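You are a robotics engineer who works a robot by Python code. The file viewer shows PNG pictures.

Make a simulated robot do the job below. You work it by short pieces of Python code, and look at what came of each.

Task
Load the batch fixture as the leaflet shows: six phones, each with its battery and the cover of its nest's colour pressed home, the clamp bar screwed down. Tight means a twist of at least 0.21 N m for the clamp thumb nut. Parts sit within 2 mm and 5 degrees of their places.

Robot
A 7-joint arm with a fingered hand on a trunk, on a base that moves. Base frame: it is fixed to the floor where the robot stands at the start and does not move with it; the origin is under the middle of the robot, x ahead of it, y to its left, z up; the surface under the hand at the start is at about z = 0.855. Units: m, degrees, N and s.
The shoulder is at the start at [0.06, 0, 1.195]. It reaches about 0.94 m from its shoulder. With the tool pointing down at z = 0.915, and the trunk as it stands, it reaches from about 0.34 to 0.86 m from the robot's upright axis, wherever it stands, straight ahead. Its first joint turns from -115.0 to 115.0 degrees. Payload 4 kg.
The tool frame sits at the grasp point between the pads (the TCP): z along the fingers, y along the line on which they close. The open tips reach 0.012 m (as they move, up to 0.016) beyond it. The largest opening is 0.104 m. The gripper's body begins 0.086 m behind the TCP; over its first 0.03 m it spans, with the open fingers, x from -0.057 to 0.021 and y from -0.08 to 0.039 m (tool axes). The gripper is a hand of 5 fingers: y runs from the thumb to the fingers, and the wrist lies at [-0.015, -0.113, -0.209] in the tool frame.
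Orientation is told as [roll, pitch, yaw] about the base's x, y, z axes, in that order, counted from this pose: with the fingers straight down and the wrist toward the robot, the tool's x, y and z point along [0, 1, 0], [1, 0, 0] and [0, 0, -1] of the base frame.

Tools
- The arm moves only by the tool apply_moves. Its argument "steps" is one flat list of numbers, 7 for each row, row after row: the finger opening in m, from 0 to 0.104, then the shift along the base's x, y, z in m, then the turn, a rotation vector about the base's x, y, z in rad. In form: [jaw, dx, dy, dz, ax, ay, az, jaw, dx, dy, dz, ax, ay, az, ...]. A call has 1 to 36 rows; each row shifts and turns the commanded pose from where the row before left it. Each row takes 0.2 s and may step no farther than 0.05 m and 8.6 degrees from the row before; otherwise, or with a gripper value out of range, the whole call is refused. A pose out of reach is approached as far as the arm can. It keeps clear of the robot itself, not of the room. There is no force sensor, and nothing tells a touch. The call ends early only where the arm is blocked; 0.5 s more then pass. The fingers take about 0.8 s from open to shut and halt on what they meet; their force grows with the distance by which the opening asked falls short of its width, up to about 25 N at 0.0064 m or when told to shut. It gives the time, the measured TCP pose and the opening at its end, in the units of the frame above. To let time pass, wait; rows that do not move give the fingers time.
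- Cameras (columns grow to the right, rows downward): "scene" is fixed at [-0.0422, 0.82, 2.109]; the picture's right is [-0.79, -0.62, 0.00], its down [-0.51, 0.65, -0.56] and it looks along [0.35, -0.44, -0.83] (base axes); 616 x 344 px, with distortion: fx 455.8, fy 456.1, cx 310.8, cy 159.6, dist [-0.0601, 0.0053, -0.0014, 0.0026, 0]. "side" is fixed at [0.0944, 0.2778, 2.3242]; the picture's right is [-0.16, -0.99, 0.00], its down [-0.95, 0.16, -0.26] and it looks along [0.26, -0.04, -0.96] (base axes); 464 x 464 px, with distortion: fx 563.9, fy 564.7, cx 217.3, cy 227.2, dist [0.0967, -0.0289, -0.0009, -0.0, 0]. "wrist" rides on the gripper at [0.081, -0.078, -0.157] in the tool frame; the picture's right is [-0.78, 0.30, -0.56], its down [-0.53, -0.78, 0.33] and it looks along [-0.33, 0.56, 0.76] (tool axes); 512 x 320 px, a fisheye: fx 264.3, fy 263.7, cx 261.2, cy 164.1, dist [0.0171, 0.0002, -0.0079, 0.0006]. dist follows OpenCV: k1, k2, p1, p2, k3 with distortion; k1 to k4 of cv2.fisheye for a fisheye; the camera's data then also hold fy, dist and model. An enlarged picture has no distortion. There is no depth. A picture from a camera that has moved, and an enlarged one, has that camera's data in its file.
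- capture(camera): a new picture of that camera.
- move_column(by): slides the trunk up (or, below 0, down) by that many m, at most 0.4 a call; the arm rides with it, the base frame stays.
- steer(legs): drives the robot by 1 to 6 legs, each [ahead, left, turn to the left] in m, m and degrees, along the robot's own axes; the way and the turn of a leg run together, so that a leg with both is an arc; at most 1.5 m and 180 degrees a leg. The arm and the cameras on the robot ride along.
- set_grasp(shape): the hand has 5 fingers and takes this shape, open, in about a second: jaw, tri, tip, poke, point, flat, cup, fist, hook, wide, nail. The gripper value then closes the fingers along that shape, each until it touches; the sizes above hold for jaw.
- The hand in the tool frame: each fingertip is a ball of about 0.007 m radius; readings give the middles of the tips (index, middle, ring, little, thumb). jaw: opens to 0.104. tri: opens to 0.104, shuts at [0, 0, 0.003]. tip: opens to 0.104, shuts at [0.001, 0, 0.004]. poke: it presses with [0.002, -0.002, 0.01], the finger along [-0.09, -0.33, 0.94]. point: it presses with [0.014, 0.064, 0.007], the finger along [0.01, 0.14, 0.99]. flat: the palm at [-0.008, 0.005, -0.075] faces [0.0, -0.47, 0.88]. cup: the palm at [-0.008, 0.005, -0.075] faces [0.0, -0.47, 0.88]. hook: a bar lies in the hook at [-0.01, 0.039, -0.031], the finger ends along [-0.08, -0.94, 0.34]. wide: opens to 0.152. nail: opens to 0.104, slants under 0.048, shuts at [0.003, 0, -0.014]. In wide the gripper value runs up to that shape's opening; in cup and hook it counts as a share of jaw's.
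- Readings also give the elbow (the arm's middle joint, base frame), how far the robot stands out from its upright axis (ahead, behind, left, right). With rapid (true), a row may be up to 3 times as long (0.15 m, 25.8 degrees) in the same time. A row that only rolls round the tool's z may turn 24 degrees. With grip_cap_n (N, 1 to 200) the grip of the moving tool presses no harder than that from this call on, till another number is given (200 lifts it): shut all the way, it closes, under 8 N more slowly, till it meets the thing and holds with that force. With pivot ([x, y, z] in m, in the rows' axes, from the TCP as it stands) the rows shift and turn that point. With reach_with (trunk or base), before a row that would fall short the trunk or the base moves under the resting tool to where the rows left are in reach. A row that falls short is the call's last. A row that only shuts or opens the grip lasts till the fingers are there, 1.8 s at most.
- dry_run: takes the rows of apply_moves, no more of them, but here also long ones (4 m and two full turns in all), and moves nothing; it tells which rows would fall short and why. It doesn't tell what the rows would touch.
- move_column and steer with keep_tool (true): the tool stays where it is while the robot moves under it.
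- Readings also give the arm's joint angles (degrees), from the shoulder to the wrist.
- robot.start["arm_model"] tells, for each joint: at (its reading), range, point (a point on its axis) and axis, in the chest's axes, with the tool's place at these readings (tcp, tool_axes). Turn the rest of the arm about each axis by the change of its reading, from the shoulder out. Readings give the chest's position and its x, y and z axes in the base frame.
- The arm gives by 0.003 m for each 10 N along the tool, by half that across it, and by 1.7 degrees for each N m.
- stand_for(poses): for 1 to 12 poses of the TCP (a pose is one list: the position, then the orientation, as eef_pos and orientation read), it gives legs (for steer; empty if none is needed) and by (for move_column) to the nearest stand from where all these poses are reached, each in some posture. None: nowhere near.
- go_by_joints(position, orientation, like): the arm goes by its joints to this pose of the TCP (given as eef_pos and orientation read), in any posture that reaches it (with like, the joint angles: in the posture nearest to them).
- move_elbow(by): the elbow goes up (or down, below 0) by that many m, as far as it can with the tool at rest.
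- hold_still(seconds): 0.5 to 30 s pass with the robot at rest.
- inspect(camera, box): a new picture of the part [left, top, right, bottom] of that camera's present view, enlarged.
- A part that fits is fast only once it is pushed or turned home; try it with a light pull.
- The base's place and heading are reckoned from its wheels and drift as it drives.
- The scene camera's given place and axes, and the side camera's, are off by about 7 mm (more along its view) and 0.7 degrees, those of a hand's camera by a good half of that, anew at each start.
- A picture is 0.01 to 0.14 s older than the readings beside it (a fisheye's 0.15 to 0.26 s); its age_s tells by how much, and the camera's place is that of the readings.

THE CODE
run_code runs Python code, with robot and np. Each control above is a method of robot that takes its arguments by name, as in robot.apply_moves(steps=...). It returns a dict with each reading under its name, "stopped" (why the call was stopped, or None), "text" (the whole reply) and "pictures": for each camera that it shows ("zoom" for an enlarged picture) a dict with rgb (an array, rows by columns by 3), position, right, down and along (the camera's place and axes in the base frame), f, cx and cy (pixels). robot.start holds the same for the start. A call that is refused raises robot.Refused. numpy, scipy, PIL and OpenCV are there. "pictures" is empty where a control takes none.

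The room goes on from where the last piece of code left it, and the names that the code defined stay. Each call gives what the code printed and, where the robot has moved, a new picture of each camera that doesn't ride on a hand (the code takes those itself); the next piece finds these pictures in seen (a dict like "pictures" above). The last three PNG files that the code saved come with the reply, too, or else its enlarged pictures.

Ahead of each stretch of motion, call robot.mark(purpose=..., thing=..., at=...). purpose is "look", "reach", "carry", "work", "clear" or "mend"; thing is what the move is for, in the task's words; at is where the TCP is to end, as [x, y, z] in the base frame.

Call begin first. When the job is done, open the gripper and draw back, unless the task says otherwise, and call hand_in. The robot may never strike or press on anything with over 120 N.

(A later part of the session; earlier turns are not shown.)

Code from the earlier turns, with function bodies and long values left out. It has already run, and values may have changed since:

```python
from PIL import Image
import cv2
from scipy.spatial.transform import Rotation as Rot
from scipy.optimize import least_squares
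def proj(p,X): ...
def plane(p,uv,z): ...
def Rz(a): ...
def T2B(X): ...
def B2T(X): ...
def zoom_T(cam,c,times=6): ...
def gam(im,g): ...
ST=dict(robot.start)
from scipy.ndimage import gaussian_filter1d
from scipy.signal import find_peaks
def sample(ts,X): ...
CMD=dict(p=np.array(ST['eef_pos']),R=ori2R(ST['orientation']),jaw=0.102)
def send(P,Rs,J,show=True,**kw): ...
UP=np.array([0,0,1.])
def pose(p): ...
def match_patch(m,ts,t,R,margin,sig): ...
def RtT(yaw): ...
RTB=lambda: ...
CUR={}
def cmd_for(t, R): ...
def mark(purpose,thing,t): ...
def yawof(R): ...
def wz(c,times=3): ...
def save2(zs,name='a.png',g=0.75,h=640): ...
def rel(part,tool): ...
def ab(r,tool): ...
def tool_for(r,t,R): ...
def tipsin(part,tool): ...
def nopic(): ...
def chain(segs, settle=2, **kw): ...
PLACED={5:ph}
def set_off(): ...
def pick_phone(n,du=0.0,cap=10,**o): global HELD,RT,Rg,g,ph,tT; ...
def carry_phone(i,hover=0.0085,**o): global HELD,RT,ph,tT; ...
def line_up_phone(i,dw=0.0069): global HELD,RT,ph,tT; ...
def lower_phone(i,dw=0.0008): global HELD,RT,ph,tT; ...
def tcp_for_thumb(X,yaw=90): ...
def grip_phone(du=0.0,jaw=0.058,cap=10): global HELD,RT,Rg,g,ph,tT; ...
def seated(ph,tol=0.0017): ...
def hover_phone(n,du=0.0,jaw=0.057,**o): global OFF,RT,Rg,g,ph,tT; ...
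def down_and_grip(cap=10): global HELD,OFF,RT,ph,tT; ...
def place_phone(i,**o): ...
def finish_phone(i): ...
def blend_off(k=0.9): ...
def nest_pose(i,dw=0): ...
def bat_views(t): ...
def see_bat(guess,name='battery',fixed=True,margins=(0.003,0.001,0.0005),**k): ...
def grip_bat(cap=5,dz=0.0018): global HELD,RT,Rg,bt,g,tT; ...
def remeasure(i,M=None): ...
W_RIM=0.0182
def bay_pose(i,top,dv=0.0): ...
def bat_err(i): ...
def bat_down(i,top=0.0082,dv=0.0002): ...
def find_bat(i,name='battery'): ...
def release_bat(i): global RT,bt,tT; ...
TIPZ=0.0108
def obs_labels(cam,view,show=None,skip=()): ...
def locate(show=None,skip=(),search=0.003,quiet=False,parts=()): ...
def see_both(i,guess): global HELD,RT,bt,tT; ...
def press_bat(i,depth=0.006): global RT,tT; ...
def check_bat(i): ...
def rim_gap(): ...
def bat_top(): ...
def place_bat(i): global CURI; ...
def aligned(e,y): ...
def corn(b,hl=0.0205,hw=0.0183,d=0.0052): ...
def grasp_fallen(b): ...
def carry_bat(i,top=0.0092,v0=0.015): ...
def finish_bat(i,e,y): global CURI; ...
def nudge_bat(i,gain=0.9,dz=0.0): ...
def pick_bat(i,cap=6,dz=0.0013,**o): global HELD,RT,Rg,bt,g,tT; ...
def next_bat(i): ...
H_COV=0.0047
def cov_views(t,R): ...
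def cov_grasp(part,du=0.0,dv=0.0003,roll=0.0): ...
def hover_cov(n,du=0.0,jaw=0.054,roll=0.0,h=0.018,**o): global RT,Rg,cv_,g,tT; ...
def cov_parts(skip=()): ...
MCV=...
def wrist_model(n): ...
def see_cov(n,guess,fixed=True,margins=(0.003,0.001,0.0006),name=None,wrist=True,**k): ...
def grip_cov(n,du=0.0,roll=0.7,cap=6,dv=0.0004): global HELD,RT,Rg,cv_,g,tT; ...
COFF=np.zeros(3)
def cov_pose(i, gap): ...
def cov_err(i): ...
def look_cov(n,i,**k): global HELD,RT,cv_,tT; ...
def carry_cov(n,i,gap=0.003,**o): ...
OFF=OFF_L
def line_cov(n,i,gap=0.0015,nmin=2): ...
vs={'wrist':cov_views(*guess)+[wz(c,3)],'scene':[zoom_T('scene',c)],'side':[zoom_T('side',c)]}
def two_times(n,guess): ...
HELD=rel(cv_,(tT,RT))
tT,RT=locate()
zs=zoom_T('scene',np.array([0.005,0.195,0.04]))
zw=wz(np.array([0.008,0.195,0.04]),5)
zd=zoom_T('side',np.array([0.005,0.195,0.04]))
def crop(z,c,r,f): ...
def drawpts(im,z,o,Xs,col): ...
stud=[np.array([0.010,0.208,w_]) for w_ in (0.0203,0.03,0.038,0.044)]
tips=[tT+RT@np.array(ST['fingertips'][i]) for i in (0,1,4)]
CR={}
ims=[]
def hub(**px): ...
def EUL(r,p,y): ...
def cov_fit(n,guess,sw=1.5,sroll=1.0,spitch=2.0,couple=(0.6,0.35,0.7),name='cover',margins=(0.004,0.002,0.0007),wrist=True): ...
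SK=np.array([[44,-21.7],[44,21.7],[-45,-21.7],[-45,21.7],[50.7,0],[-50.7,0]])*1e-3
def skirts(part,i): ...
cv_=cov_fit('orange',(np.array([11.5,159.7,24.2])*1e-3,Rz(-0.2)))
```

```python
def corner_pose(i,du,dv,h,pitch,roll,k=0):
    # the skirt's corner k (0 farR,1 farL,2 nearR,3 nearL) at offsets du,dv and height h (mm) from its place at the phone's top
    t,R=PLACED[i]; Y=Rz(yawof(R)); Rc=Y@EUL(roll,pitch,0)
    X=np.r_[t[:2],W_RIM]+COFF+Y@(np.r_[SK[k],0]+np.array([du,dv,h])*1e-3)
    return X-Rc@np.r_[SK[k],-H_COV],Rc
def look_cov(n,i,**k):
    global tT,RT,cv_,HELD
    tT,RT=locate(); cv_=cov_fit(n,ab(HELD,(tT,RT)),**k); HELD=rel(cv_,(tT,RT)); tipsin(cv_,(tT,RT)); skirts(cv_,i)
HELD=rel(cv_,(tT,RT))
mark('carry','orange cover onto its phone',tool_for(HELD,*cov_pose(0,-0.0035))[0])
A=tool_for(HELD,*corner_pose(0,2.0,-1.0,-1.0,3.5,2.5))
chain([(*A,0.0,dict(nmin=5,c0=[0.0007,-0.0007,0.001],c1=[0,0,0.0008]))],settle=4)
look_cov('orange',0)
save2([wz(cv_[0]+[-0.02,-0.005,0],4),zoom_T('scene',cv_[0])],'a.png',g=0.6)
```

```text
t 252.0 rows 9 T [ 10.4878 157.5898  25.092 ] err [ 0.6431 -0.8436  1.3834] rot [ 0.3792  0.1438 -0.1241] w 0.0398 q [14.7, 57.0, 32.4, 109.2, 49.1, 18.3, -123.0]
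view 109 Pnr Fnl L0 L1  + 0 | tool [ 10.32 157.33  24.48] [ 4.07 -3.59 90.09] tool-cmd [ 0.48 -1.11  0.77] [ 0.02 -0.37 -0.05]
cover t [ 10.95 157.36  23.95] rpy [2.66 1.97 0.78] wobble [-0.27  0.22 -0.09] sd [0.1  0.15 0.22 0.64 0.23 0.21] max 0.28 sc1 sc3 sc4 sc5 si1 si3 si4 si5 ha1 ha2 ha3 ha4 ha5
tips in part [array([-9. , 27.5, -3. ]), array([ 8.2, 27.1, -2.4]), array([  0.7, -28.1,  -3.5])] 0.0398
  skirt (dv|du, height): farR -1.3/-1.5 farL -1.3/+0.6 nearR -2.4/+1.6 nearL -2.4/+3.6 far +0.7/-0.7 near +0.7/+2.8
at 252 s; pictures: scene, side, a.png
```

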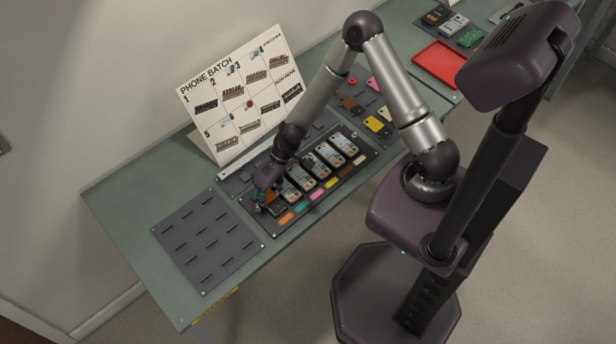

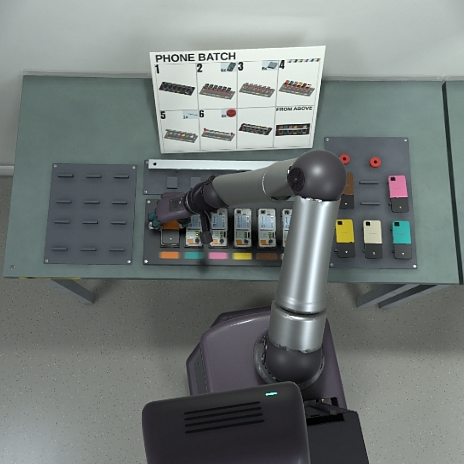

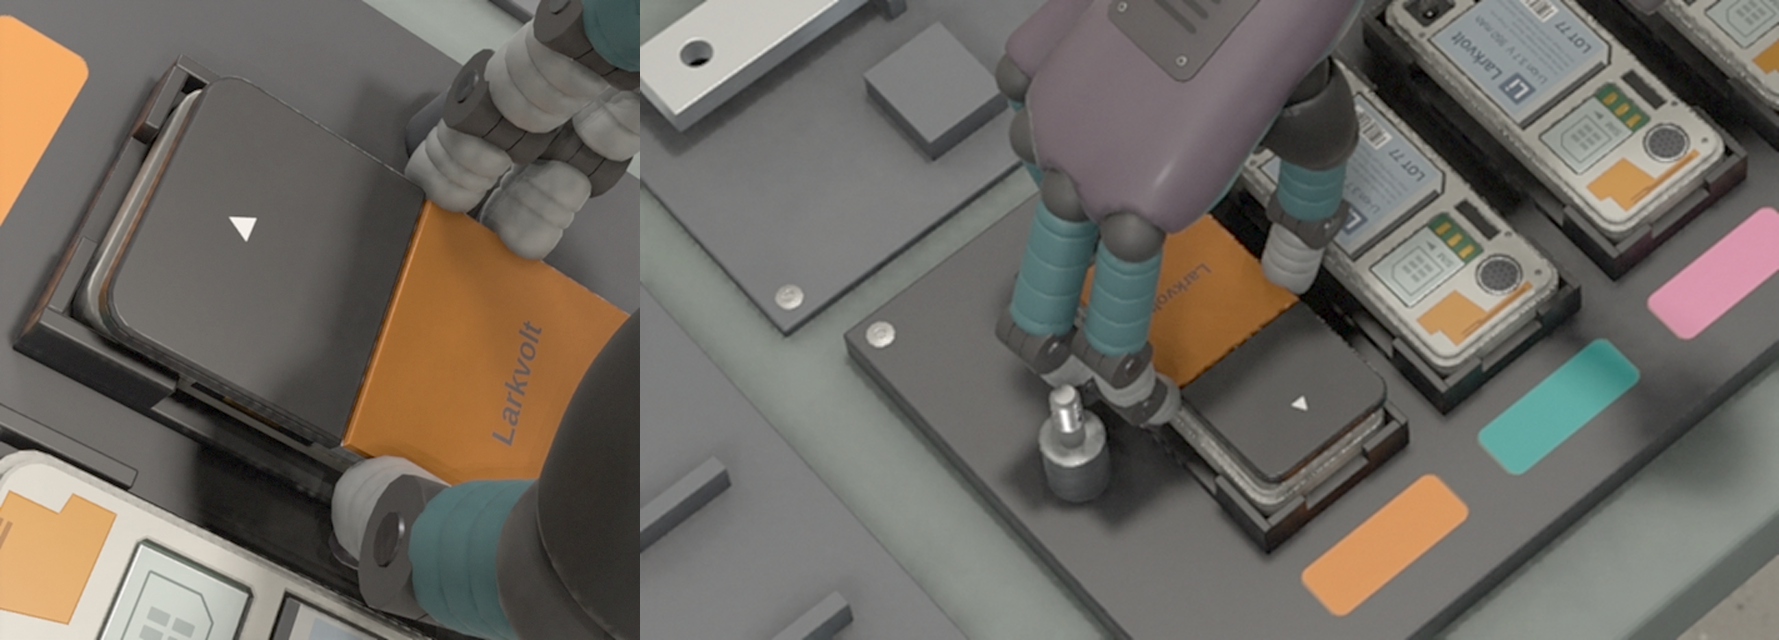

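```python
B1=tool_for(HELD,*corner_pose(0,-0.2,0.35,-1.6,3.3,2.8)); B2=tool_for(HELD,*corner_pose(0,-0.2,0.35,-2.9,3.3,2.2))
chain([(*B1,0.0,dict(nmin=3)),(*B2,0.0,dict(nmin=3))],settle=4)
look_cov('orange',0)
save2([wz(cv_[0]+[-0.02,-0.005,0],4),zoom_T('scene',cv_[0])],'a.png',g=0.6)
```

```text
t 254.3 rows 10 T [ 11.3025 159.3522  24.392 ] err [ 2.1084 -1.3014  1.2703] rot [ 0.0546 -0.0798  0.0303] w 0.0399 q [12.9, 56.5, 30.8, 108.4, 48.8, 19.4, -120.5]
view 110 Pnr Fnl L0 L1  + 0 | tool [ 10.13 158.4   23.78] [ 5.2  -2.9  89.57] tool-cmd [ 0.93 -2.26  0.65] [-0.18 -0.15  0.2 ]
cover t [ 10.2  158.68  23.24] rpy [ 2.02  0.72 -0.55] wobble [-0.15 -0.   -0.08] sd [0.09 0.15 0.21 0.68 0.25 0.21] max 0.22 sc1 sc3 sc4 sc5 si1 si3 si4 si5 ha1 ha2 ha3 ha4 ha5
tips in part [array([-9. , 27.2, -2.7]), array([ 8.3, 26.9, -2.7]), array([  0.2, -28. ,  -3.1])] 0.0399
  skirt (dv|du, height): farR -1.0/-1.0 farL -1.0/+0.6 nearR -0.1/+0.1 nearL -0.1/+1.7 far +0.0/-0.3 near +0.1/+1.0
at 254 s; pictures: scene, side, a.png
```

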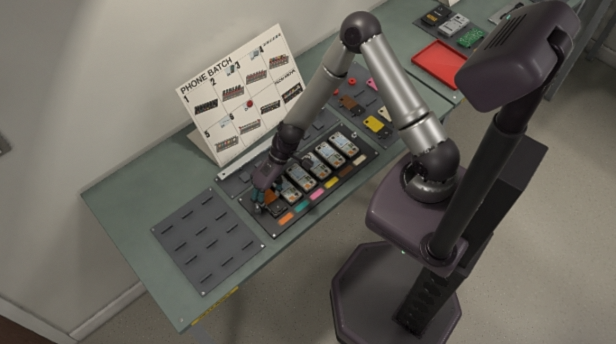

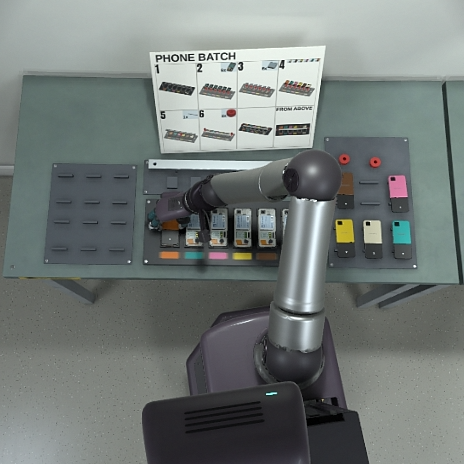

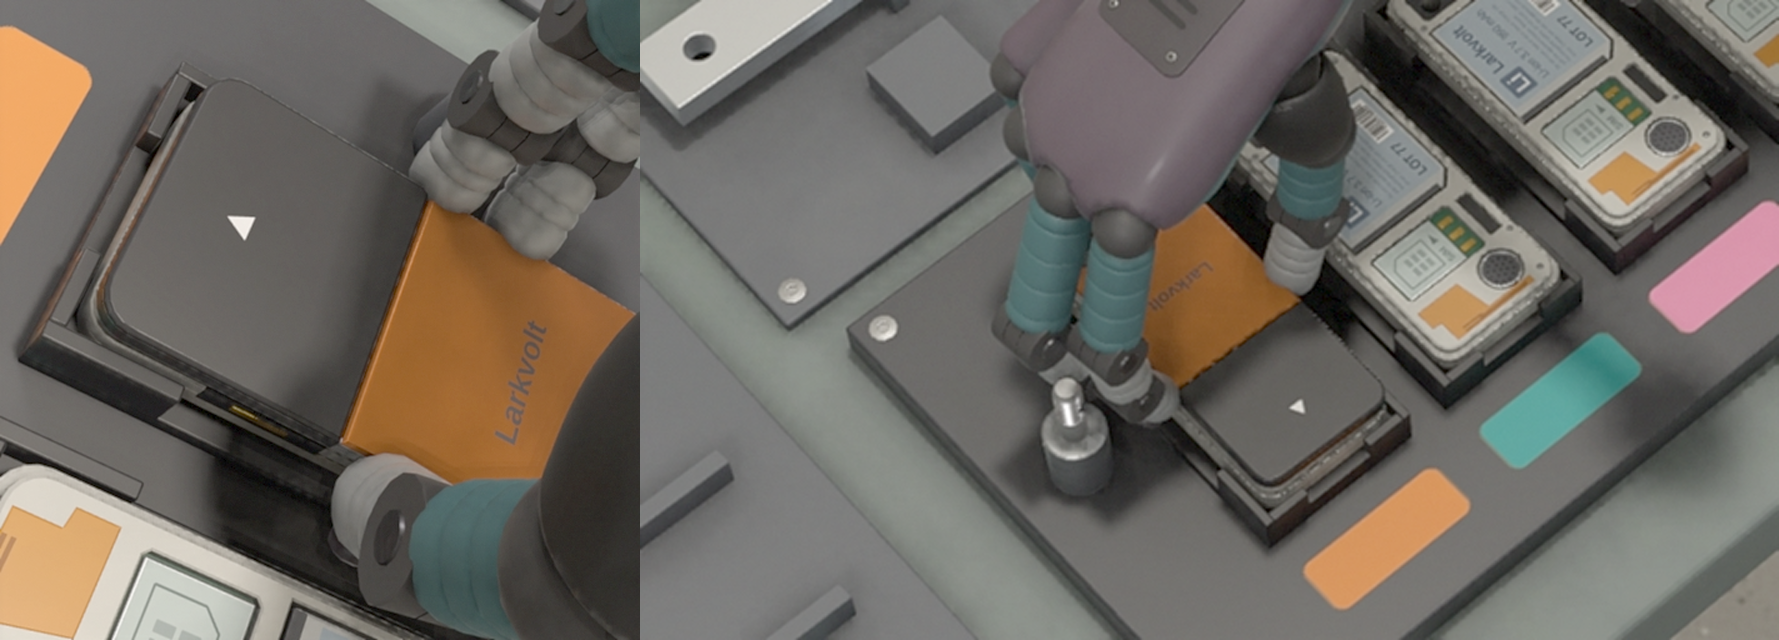

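```python
chain([(tT+np.array([0.0,0.0016,-0.0003]),Rz(0.6)@RT,0.0,dict(nmin=3)),(tT+np.array([0.0,0.0016,-0.0012]),Rz(0.6)@RT,0.0,dict(nmin=2))],settle=4)
look_cov('orange',0)
save2([wz(cv_[0]+[-0.02,-0.005,0],4),zoom_T('scene',cv_[0])],'a.png',g=0.6)
```

```text
t 256.2 rows 9 T [ 11.4971 159.9942  22.692 ] err [ 2.303  -2.2594  0.7703] rot [ 0.2556  0.0199 -0.2648] w 0.0403 q [12.8, 56.9, 30.7, 108.1, 48.5, 19.7, -120.6]
view 111 Pnr Fnl L0 L1  + 0 | tool [ 10.04 159.35  22.37] [ 5.43 -3.04 89.84] tool-cmd [ 0.85 -2.9   0.45] [ 0.05 -0.3  -0.13]
cover t [ 10.39 158.88  22.03] rpy [2.21 1.   0.01] wobble [-0.27  0.01 -0.08] sd [0.09 0.14 0.21 0.67 0.25 0.21] max 0.26 sc1 sc3 sc4 sc5 si1 si3 si4 si5 ha1 ha2 ha3 ha4 ha5
tips in part [array([-10.2,  27.3,  -2.5]), array([ 8. , 27.7, -3.5]), array([  0.8, -27.2,  -3. ])] 0.0403
  skirt (dv|du, height): farR -0.4/-2.5 farL -0.4/-0.8 nearR -0.3/-0.9 nearL -0.3/+0.8 far +0.2/-1.8 near +0.2/+0.0
at 256 s; pictures: scene, side, a.png
```

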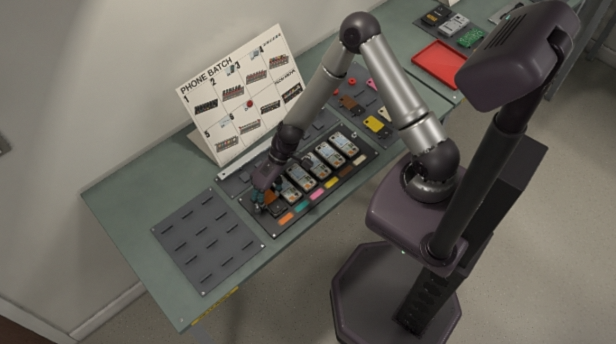

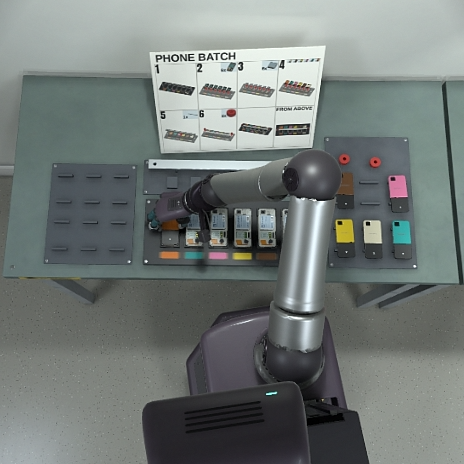

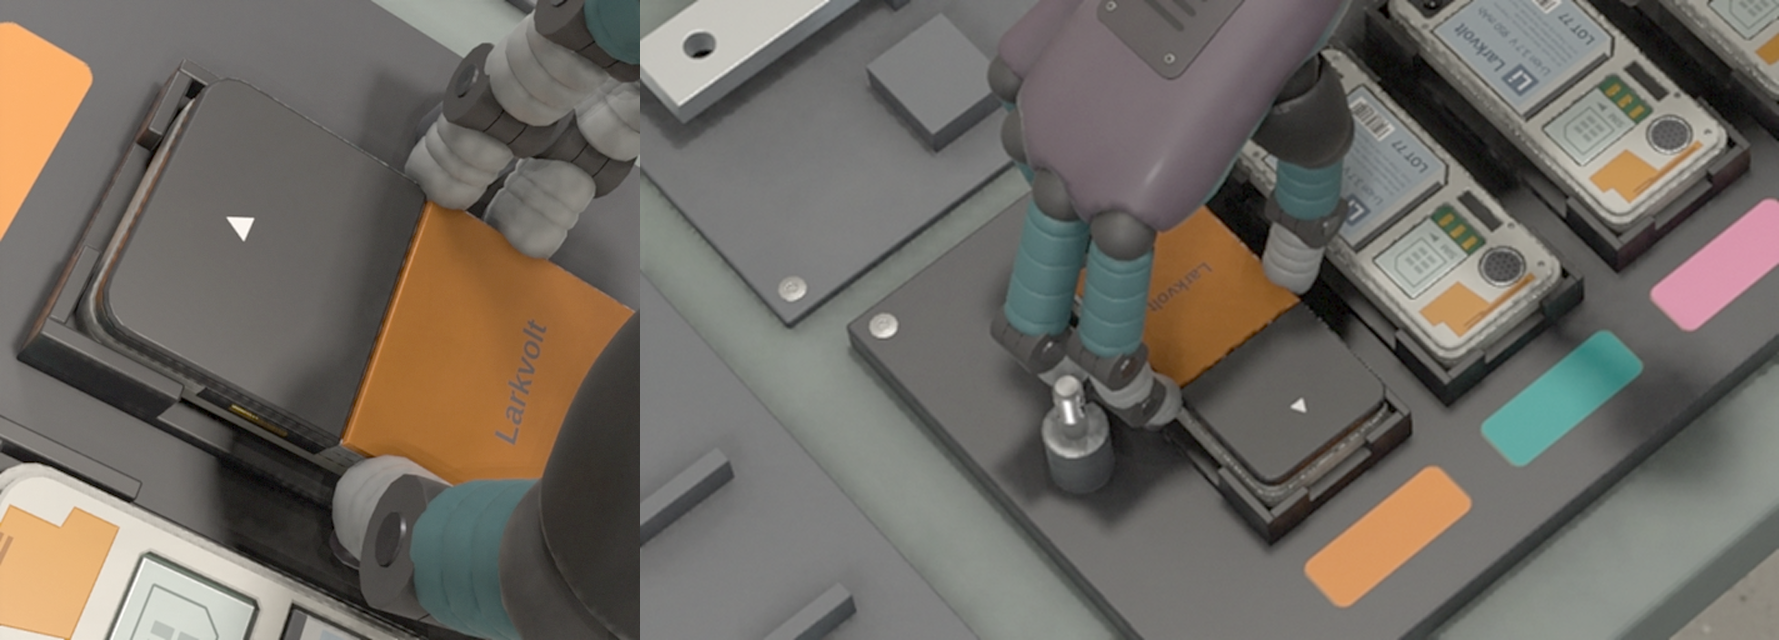

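```python
Rn=EUL(-1.0,0,0)@RT; t1=tT+np.array([0.0,-0.0003,-0.0014])
chain([(t1,Rn,0.0,dict(nmin=3))],settle=1)
mark('clear','orange cover on its phone',t1+[0,0,0.01])
p1,Rb=cmd_for(t1,Rn); p2,_=cmd_for(t1+[0.0012,0,0.0005],Rn)
send([p1,p1,(p1+p2)/2,p2,p2,p2],[Rb]*6,[0.044,0.044,0.0475,0.0475,0.0475,0.0475])
tT,RT=locate(); cv_=cov_fit('orange',(np.r_[cv_[0][:2],0.0205],Rz(0)),couple=(0.05,0.05,0.05),sroll=2); tipsin(cv_,(tT,RT)); skirts(cv_,0)
save2([wz(cv_[0]+[-0.02,-0.005,0],4),zoom_T('scene',cv_[0])],'a.png',g=0.6)
```

```text
t 257.1 rows 4 T [ 11.4685 158.9748  22.392 ] err [ 2.2744 -2.9788  1.8703] rot [ 0.4556  0.0195 -0.3651] w 0.0403 q [11.7, 56.5, 29.9, 108.0, 48.4, 19.5, -119.5]
t 258.8 rows 6 T [ 10.257  157.7532  20.592 ] err [-0.1371 -4.2004 -0.4297] rot [-0.044   0.1214 -0.3622] w 0.0467 q [11.3, 56.3, 29.5, 107.9, 48.2, 19.7, -119.1]
view 112 Pnr Fnl L0 L1  + 0 | tool [ 10.23 158.62  20.59] [ 5.44 -1.8  89.68] tool-cmd [-0.16 -3.33 -0.43] [ 0.06 -0.05 -0.29]
cover t [ 10.38 158.91  20.69] rpy [-0.52 -0.57 -0.44] wobble [-0.07  0.   -0.  ] sd [0.06 0.48 0.28 1.85 0.43 0.73] max 0.22 sc1 sc3 sc4 sc5 si1 si3 si4 si5 ha1 ha3 ha4 ha5
tips in part [array([-9.7, 29.9, -2.1]), array([ 8.3, 29.7, -3.4]), array([  0.6, -31.7,  -4.5])] 0.0467
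  skirt (dv|du, height): farR -0.9/-1.6 farL -0.9/-2.0 nearR -0.1/-2.5 nearL -0.2/-2.9 far +0.3/-1.7 near +0.3/-2.7
at 259 s; pictures: scene, side, a.png
```

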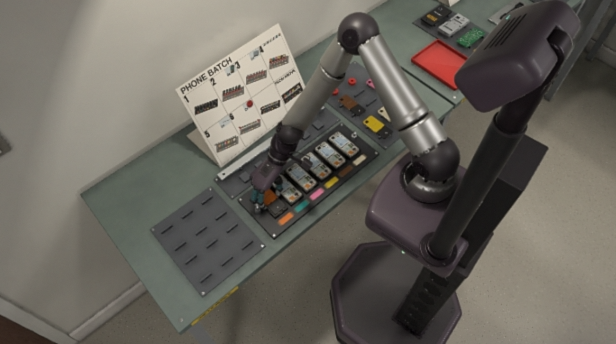

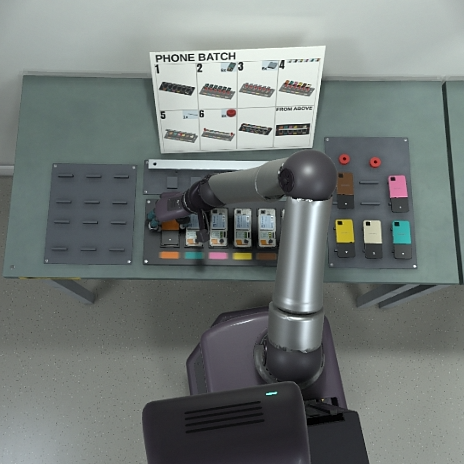

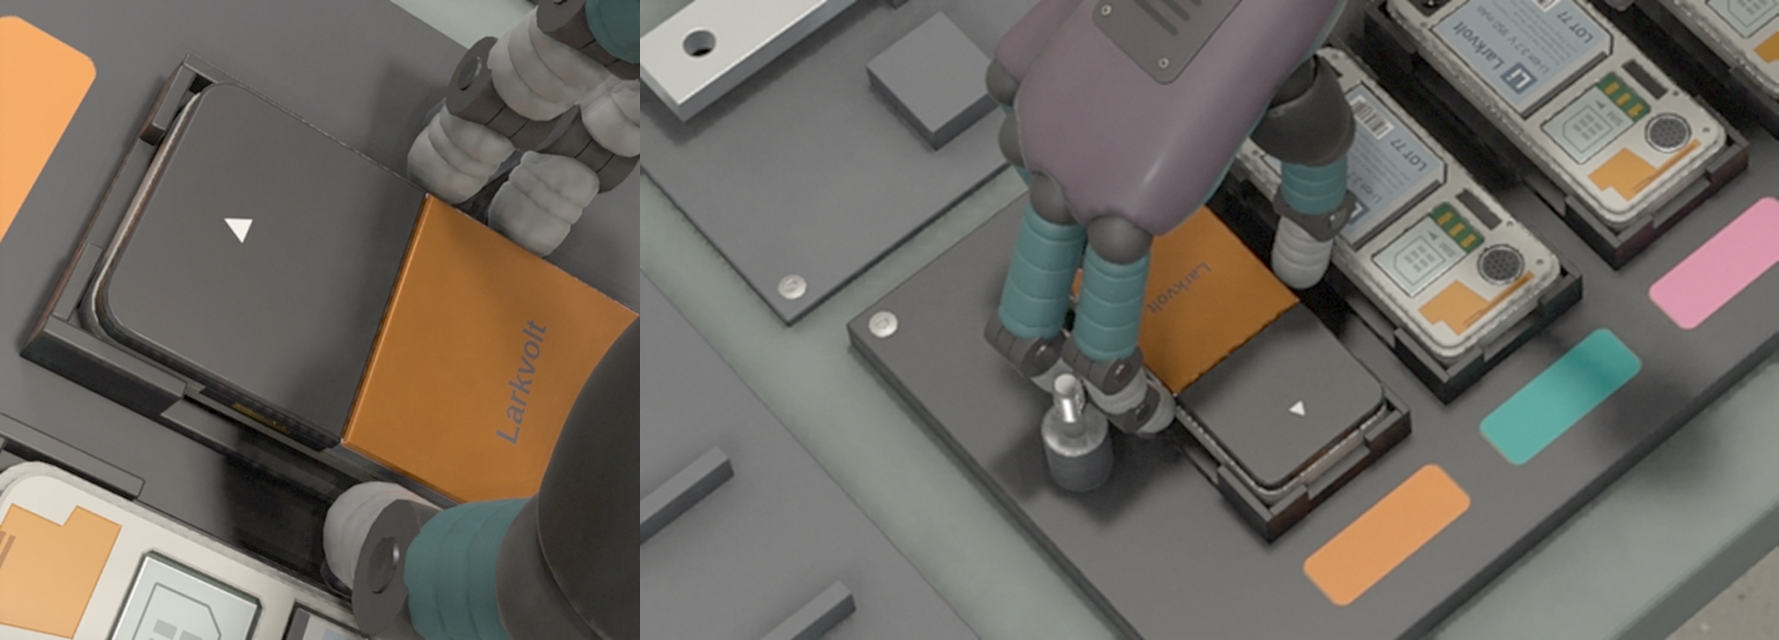

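```python
W_HOME=0.0194
def press_cov(n,i,depth=0.0065,du=0.0,look=True):
    global tT,RT,cv_
    c=np.r_[PLACED[i][0][:2],0]+[du,-0.001,0]; Rq=EUL(2.0,0,0)@RtT(90); set_off()
    mark('work','press the '+n+' cover home',c+[0,0,W_HOME+TIPZ])
    t0=B2T(CMD['p'])+OFF; R0_=CUR['R']; j0=CMD['jaw']; wp=W_HOME+TIPZ-depth
    W=[(t0[2]+0.004,j0,0),(t0[2]+0.010,j0,0),(0.036,j0,0.2),(0.038,0.034,0.6),(0.038,0.021,0.9),(0.0365,0.010,1),(0.034,0.010,1),(0.031,0.010,1),(0.028,0.010,1),((0.028+wp)/2,0.010,1),(wp,0.010,1),(wp,0.010,1),(wp,0.010,1)]
    P=[];Rs=[]; rv=Rot.from_matrix(Rq@R0_.T).as_rotvec()
    for w_,j,f in W:
        p,Rb=cmd_for(np.r_[t0[:2]*(1-f)+c[:2]*f,w_],Rot.from_rotvec(rv*f).as_matrix()@R0_); P.append(p); Rs.append(Rb)
    send(P,Rs,[j for _,j,_ in W],grip_cap_n=25)
    if look:
        tT,RT=locate(); print(ST['fingertips'])
        cv_=cov_fit(n,(np.r_[PLACED[i][0][:2],W_HOME],Rz(yawof(PLACED[i][1]))),couple=(0.03,0.03,0.03),sroll=0.5,spitch=1,margins=(0.002,0.0007))
OFF=np.array([-0.0003,-0.0028,-0.0002])
press_cov('orange',0)
save2([wz(cv_[0]+[-0.02,-0.005,0],4),zoom_T('scene',cv_[0])],'a.png',g=0.6)
```

```text
t 262.0 rows 13 T [  9.4533 161.268   30.692 ] err [-0.9401  0.0581  6.792 ] rot [0.0905 0.0996 0.303 ] w 0.0088 q [15.4, 55.9, 35.5, 111.4, 48.8, 12.3, -124.0]
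view 113 Pnr Fnl L0 L1  + 0 | tool [  9.58 160.52  31.19] [-0.03 -2.08 90.26] tool-cmd [-0.81 -0.69  7.29] [-0.04 -0.07  0.36]
[[0.0077, 0.0112, 0.0041], [-0.0093, 0.0132, 0.004], [-0.0245, -0.007, -0.0557], [-0.0349, -0.0081, -0.0625], [0.0018, -0.0091, 0.0023]]
cover t [  9.98 159.34  20.08] rpy [ 0.03  0.54 -0.29] wobble [-0.01  0.   -0.  ] sd [0.07 0.7  0.6  0.5  0.9  1.06] max 0.13 sc1 si1 si4 ha1 ha4
at 262 s; pictures: scene, side, a.png
```

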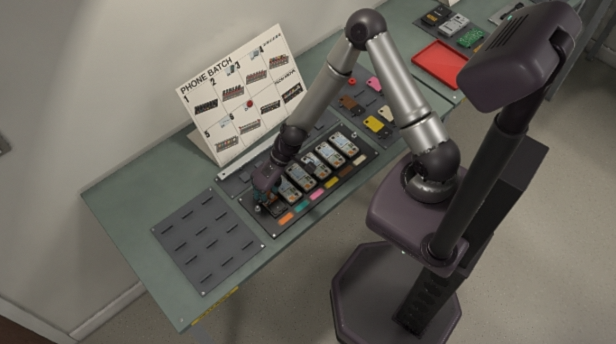

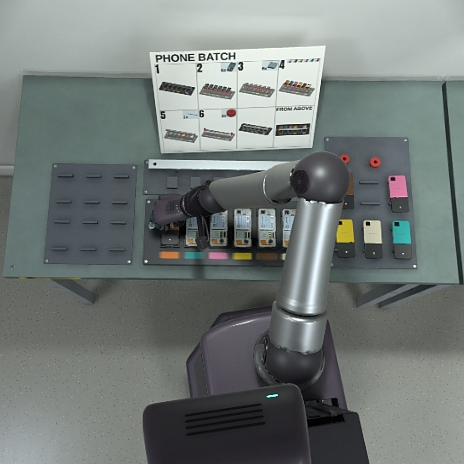

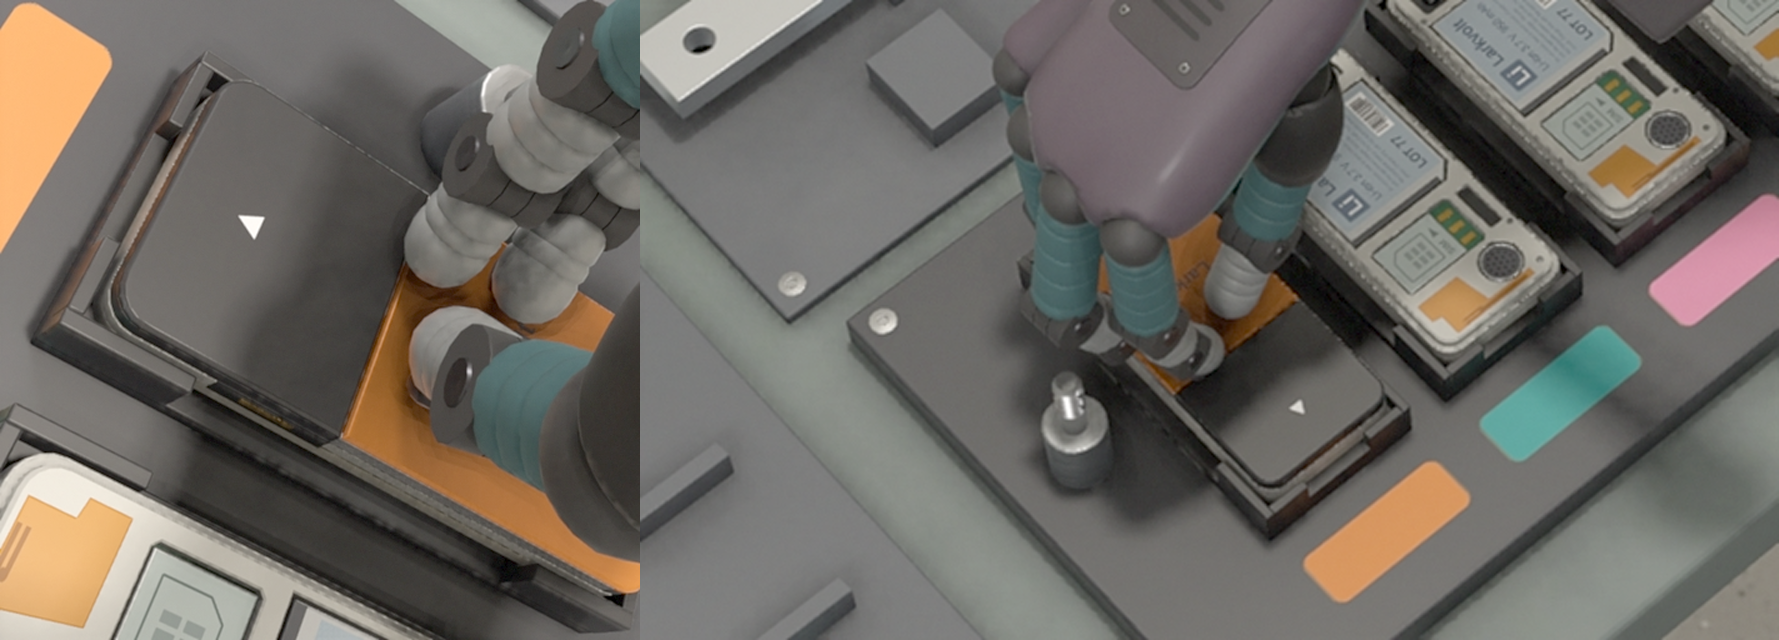

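```python
p=PLACED[0][0]
def side_view(ts,c,axis,half,hw=0.008,res=0.00005):
    # the vertical plane through c along axis (0:u, 1:v); up is up
    n=int(half/res); m=int(hw/res); a,b=np.meshgrid(np.arange(-n,n+1)*res,-np.arange(-m,m+1)*res)
    X=np.zeros(a.shape+(3,))+c; X[...,axis]+=a*(1 if axis==0 else -1); X[...,2]+=b; X=T2B(X.reshape(-1,3))
    out=np.zeros(a.shape+(3,),np.uint8); best=np.zeros(a.shape)
    for P_ in ts:
        H,W=P_['rgb'].shape[:2]; q=proj(P_,X).reshape(a.shape+(2,)).astype(np.float32)
        mm=np.minimum(np.minimum(q[...,0],W-1-q[...,0]),np.minimum(q[...,1],H-1-q[...,1])); im=cv2.remap(P_['rgb'],q[...,0],q[...,1],cv2.INTER_CUBIC); k=mm>best; out[k]=im[k]; best[k]=mm[k]
    out=np.ascontiguousarray(gam(out,0.5))
    for w_ in range(int(np.ceil((c[2]-hw)*1e3)),int((c[2]+hw)*1e3)+1):
        y=int(round(m-(w_*1e-3-c[2])/res))
        for x0 in range(0,out.shape[1],300): cv2.line(out,(x0,y),(x0+(14 if w_%2==0 else 6),y),(255,255,0),1)
        if w_%2==0: cv2.putText(out,str(w_),(16,y+4),0,0.4,(255,80,80),1)
    return out
zs=[wz(np.array([p[0]+du,p[1]-0.022,0.016]),6) for du in (-0.04,-0.015,0.012,0.04)]
a=side_view(zs,np.array([p[0],p[1]-0.0223,0.015]),0,0.054,0.009,0.00006)
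zs1=[wz(np.array([PLACED[1][0][0]+du,PLACED[1][0][1]-0.022,0.016]),6) for du in (-0.04,-0.015,0.012,0.04)]
zc=[zoom_T('scene',p)]
b=side_view(zc,np.array([p[0],p[1]+0.0223,0.015]),0,0.054,0.009,0.00006)
c=side_view([zoom_T('scene',PLACED[1][0])],np.array([p[0],PLACED[1][0][1]+0.0223,0.015]),0,0.054,0.009,0.00006)
Image.fromarray(np.vstack([a,b,c])).save('a.png')
save2([zs[0],zs[1],zs[3]],'b.png',g=0.5)
```

```text
at 262 s; pictures: a.png, b.png
```

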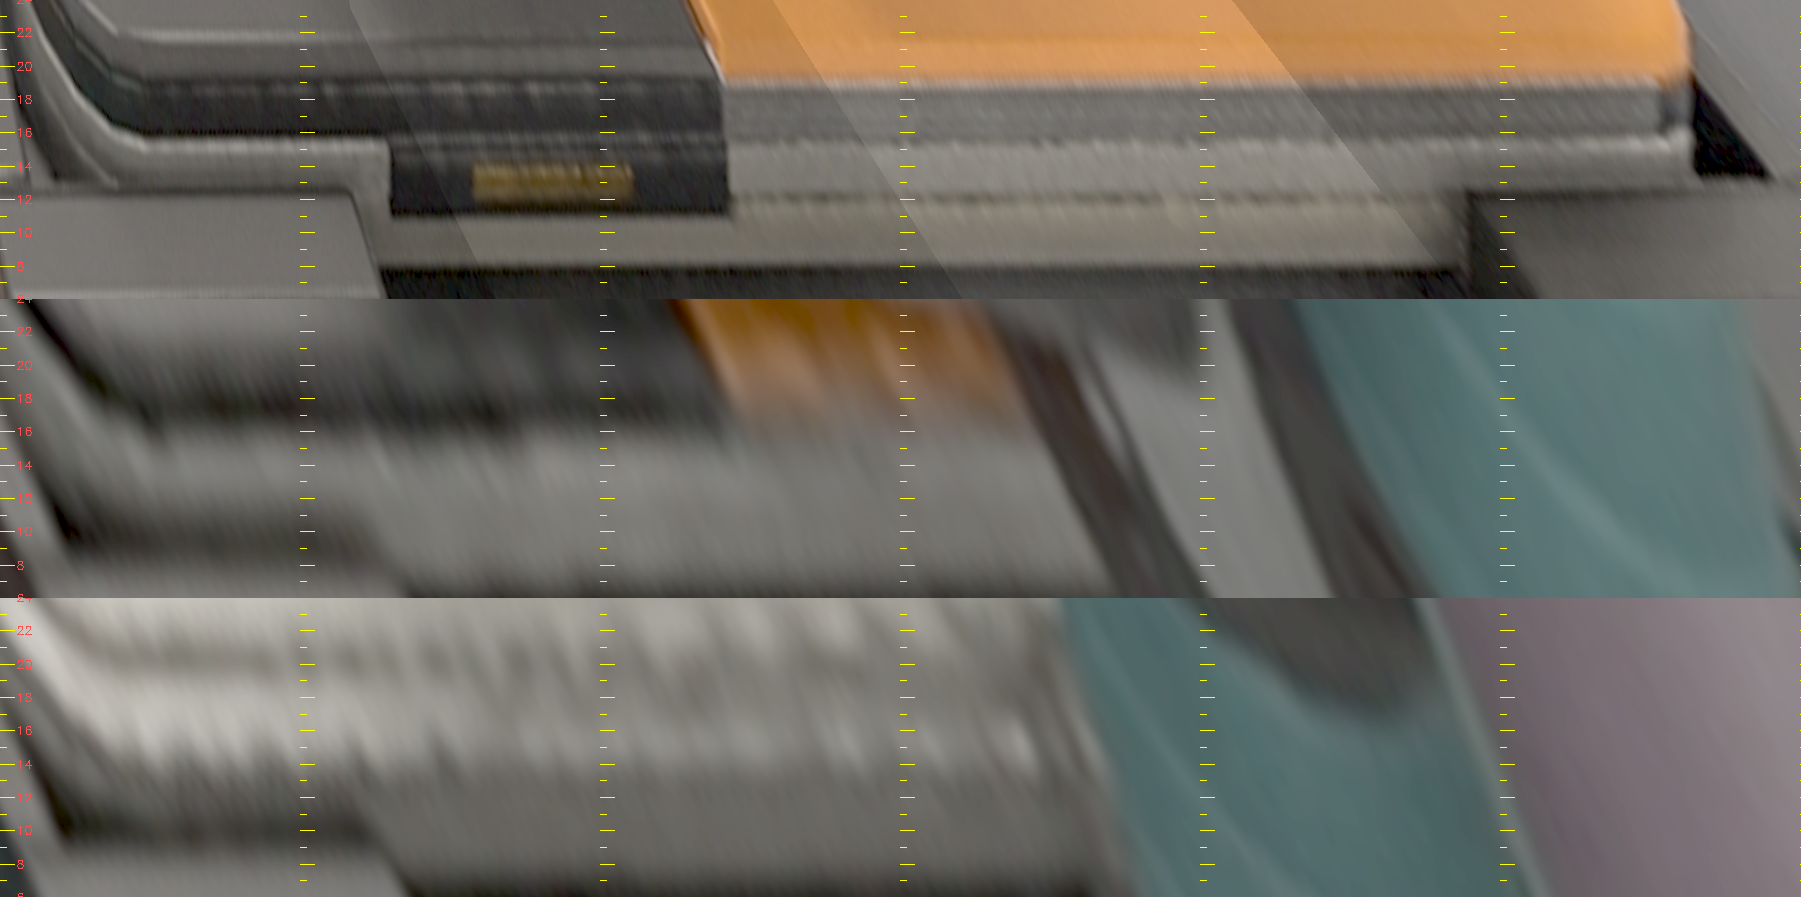

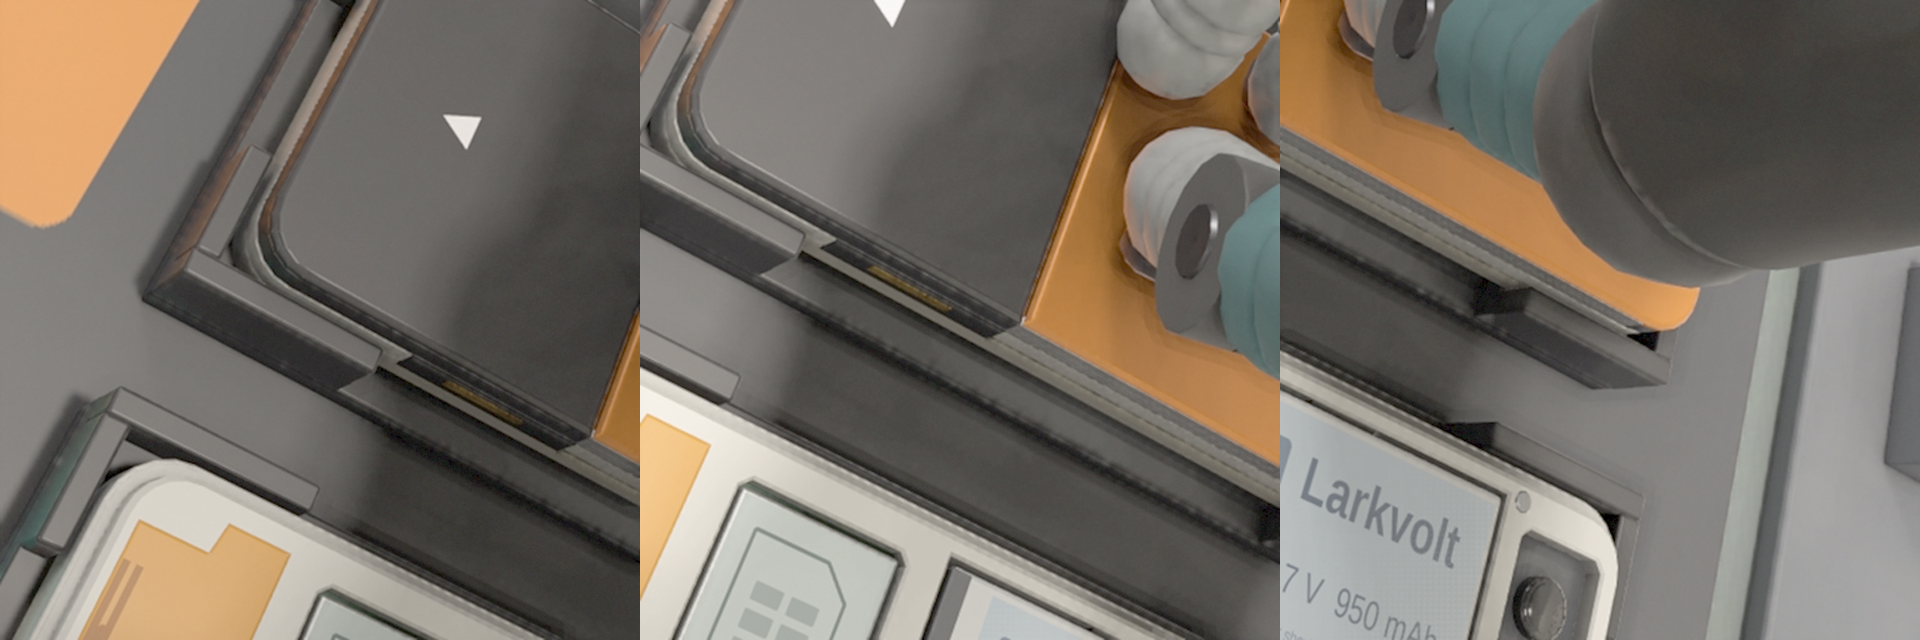

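```python
old=vs['wrist'] if isinstance(vs,dict) else None
a=side_view(old,np.array([p[0]-0.022,p[1]-0.0223,0.017]),0,0.032,0.011,0.000036)
b=side_view(zs,np.array([p[0]-0.022,p[1]-0.0223,0.017]),0,0.032,0.011,0.000036)
Image.fromarray(np.vstack([a,b])).save('a.png')
print('cam now',B2T(pose(zs[0])[0])*1e3,'cam old',B2T(pose(old[0])[0])*1e3)
def vprofile(ts,v,us,wr=(6,28),thr=6):
    w_=np.arange(wr[0],wr[1],0.05); U,Wg=np.meshgrid(np.linspace(*us,40),w_); X=np.stack([U,0*U+v,Wg],-1).reshape(-1,3)*1e-3
    g=sample(ts,X).mean(1).reshape(U.shape).mean(1); d=gaussian_filter1d(g,3,order=1)/0.05; pk,_=find_peaks(np.abs(d),height=thr,prominence=thr/2)
    return [(round(float(w_[i]),2),int(d[i])) for i in pk]
for nm,ts in (('old',old),('now',zs)):
    for us in ((-32,-24),(-14,-9),(-5,-2),(12,30)):
        print(nm,us,vprofile(ts,p[1]*1e3-22.3,us,thr=4))
```

```text
cam now [-74.9586  73.3924 186.5043] cam old [-73.644   75.8154 182.0944]
old (-32, -24) [(6.2, 11), (6.95, -5), (12.05, -26), (13.2, 8), (15.2, 66), (17.4, -12), (19.65, -56), (21.45, 33), (23.8, -59), (26.95, 10), (27.7, -11)]
old (-14, -9) [(8.4, 21), (11.2, -22), (12.55, 12), (14.45, -13), (19.6, 30), (21.65, 6), (23.95, -21), (27.2, 4)]
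old (-5, -2) [(8.45, 20), (11.3, -21), (19.6, 25), (23.8, -12), (25.2, -7)]
old (12, 30) [(8.2, 4)]
now (-32, -24) [(6.2, 19), (6.75, -14), (12.1, -40), (12.9, 19), (14.75, 47), (15.55, -97), (18.25, 14), (18.8, -9), (19.5, 21), (21.45, 52), (22.15, -30)]
now (-14, -9) [(8.1, 54), (10.9, -54), (12.05, 23), (13.3, 16), (13.95, -21), (14.85, -7), (15.4, 14), (16.0, -22), (18.35, 20), (18.95, -19), (19.65, 25), (21.1, -16), (21.75, 9)]
now (-5, -2) [(8.15, 53), (10.85, -54), (14.2, 10), (14.85, -5), (15.4, 13), (16.05, -16), (18.35, 6), (19.5, 30), (21.1, -18), (21.85, 4), (24.25, 12), (27.55, 7)]
now (12, 30) [(6.75, -5), (8.1, 50), (10.85, 9), (11.7, -27), (12.5, 28), (14.35, 5), (15.35, -35), (16.8, 7), (17.45, -6), (18.7, 60), (19.7, 20), (21.45, -16)]
at 262 s; pictures: a.png
```

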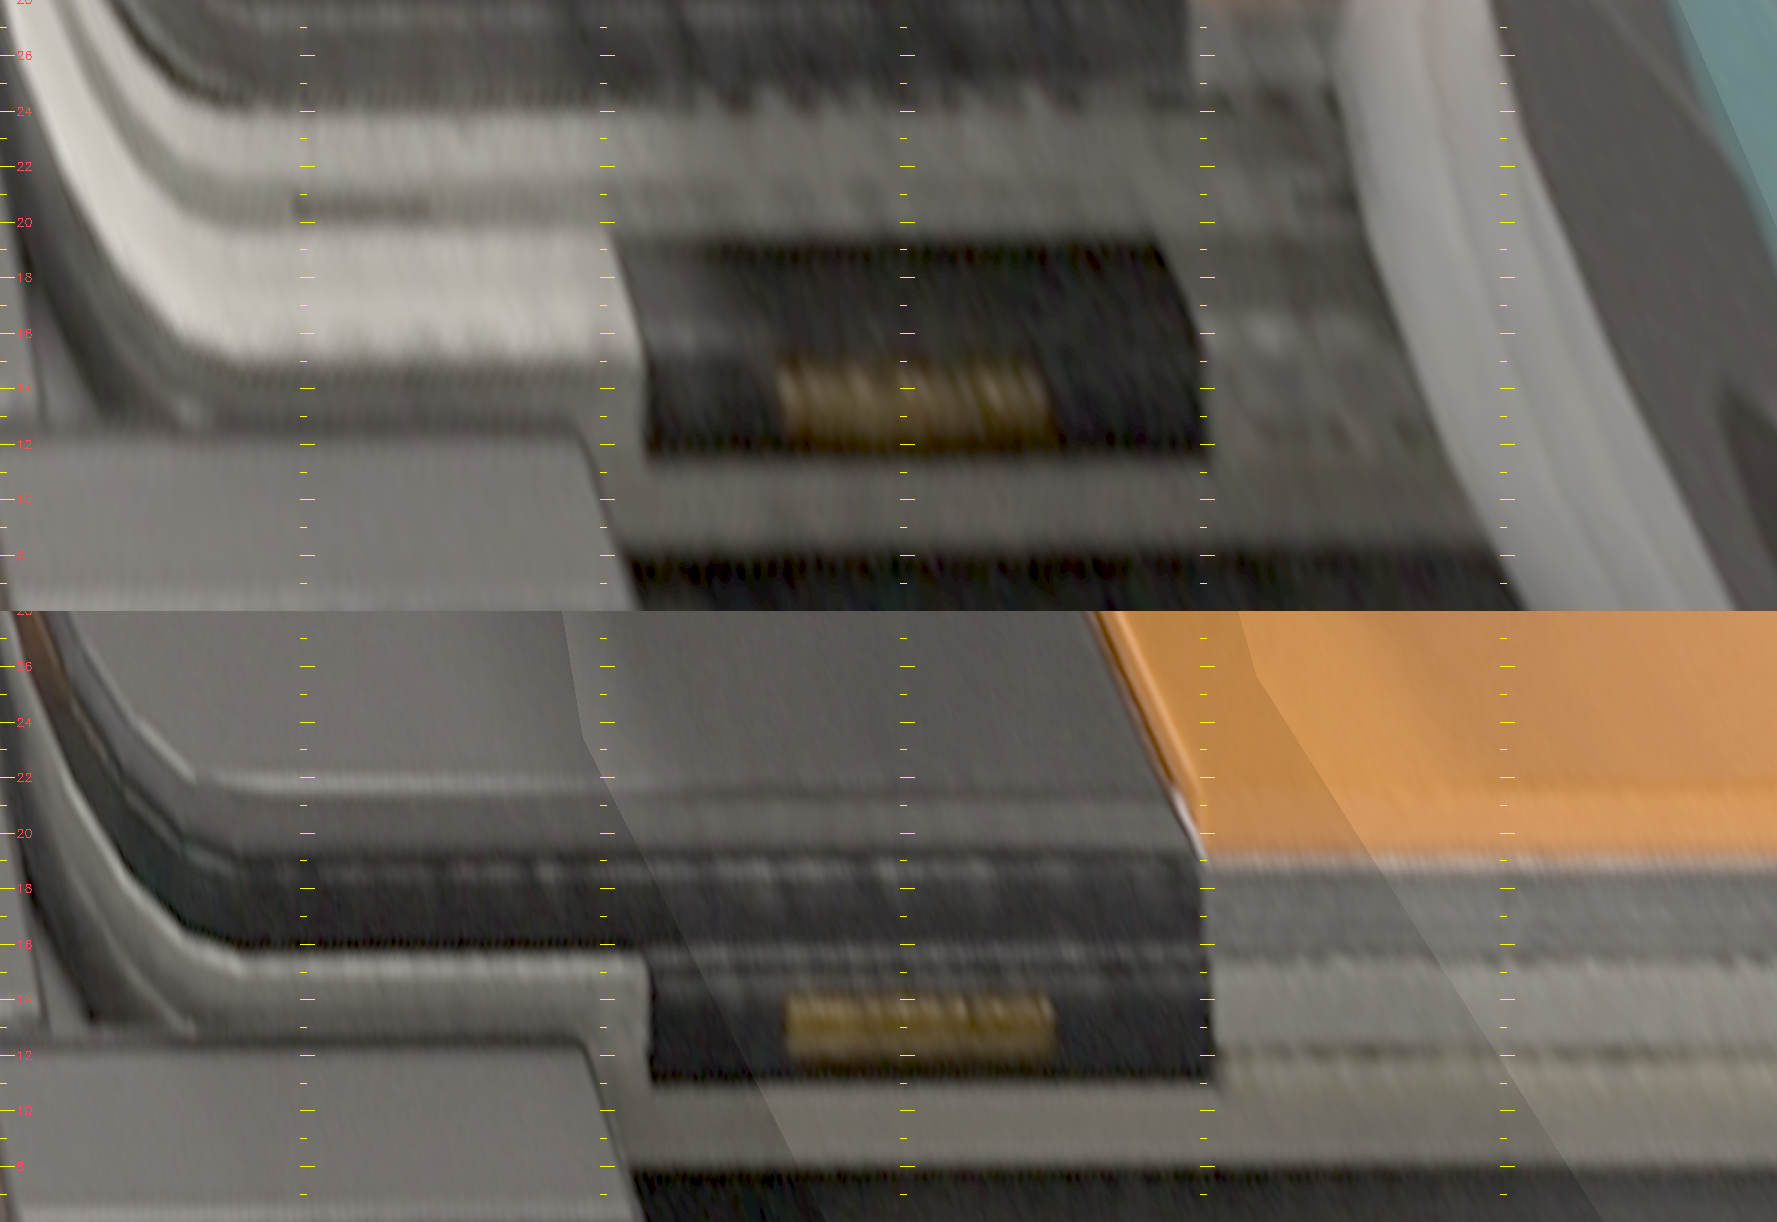

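```python
def seam(i,show=False):
    p=PLACED[i][0]; zs=[wz(np.array([p[0]+du,p[1]-0.022,0.016]),6) for du in (-0.04,-0.015,0.012,0.04)]
    for us in ((-41,-34),(-30,-25),(-15,-12.5),(2,20),(22,30),(36,42)):
        print(' ',us,vprofile(zs,p[1]*1e3-22.3,np.array(us)+p[0]*1e3,wr=(7,24),thr=12))
    return side_view(zs,np.array([p[0],p[1]-0.0223,0.015]),0,0.054,0.009,0.00006)
a=seam(0)
p0=CMD['p'].copy(); Rb=CMD['R']
send([p0-UP*0.0018,p0-UP*0.0035]+[p0-UP*0.0035]*3,[Rb]*5,[0.010]*5)
tT,RT=locate(); print(ST['fingertips']); b=seam(0)
cv_=cov_fit('orange',(np.r_[PLACED[0][0][:2],0.0202],Rz(yawof(PLACED[0][1]))),couple=(0.03,0.03,0.03),sroll=0.3,spitch=0.3,margins=(0.002,0.0007))
Image.fromarray(np.vstack([a,b])).save('a.png')
```

```text
(-41, -34) [(12.1, -42), (12.9, 20), (14.75, 49), (15.55, -102), (18.25, 15), (19.5, 22), (21.45, 52), (22.15, -29)]
  (-30, -25) [(8.05, 45), (10.85, -48), (15.3, 17), (15.95, -25), (18.35, 24), (18.95, -23), (19.65, 27), (21.05, -17), (21.75, 14)]
  (-15, -12.5) [(8.15, 57), (10.9, -60), (15.4, 14), (16.05, -17), (19.5, 33), (21.1, -19)]
  (2, 20) [(8.1, 47), (11.7, -25), (12.5, 26), (15.35, -33), (18.7, 56), (19.7, 18), (21.4, -14)]
  (22, 30) [(8.1, 51), (11.7, -21), (12.55, 21), (15.45, -34), (18.75, 50)]
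  (36, 42) [(12.65, 31), (14.75, 25), (15.6, -38), (18.75, 60)]
t 263.7 rows 5 T [  9.9032 159.8232  29.792 ] err [-0.4902 -1.3868  9.392 ] rot [0.0905 0.1995 0.3066] w 0.0113 q [15.4, 56.4, 35.4, 111.2, 48.6, 12.1, -124.1]
view 114 Pnr Fnl L0  + 0 | tool [ 10.19 159.87  28.99] [ 0.12 -2.11 90.2 ] tool-cmd [-0.2  -1.34  8.59] [ 0.12 -0.1   0.3 ]
[[0.008, 0.0058, 0.001], [-0.0089, 0.0051, 0.0006], [-0.0244, -0.0068, -0.0584], [-0.0363, -0.0075, -0.0654], [0.0002, -0.0021, -0.0006]]
  (-41, -34) [(12.35, -38), (13.1, 42), (13.8, -26), (16.1, 53), (16.85, -102), (19.5, 15), (20.05, -13), (20.75, 21), (22.55, 49), (23.25, -27)]
  (-30, -25) [(9.65, 48), (12.3, -52), (16.65, 24), (17.25, -26), (19.55, 26), (20.15, -28), (20.85, 30), (22.2, -20), (22.9, 14)]
  (-15, -12.5) [(7.4, -12), (9.7, 63), (12.4, -67), (15.55, 16), (16.8, 16), (17.4, -21), (20.75, 38), (22.2, -16)]
  (2, 20) [(9.95, 45), (13.45, -26), (14.2, 28), (16.95, -35), (20.2, 53), (21.2, 15), (22.85, -14)]
  (22, 30) [(10.05, 47), (13.55, -14), (14.35, 24), (17.1, -34), (20.35, 53), (22.85, -14)]
  (36, 42) [(12.8, 13), (13.5, -23), (14.55, 27), (16.65, 45), (17.4, -55)]
cover t [ 10.01 158.97  20.05] rpy [ 0.03  0.06 -1.71] wobble [-0.03 -0.    0.  ] sd [0.09 0.57 0.26 0.3  0.3  0.84] max 0.59 sc1 si1 si4 ha1 ha4
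at 264 s; pictures: scene, side, a.png
```

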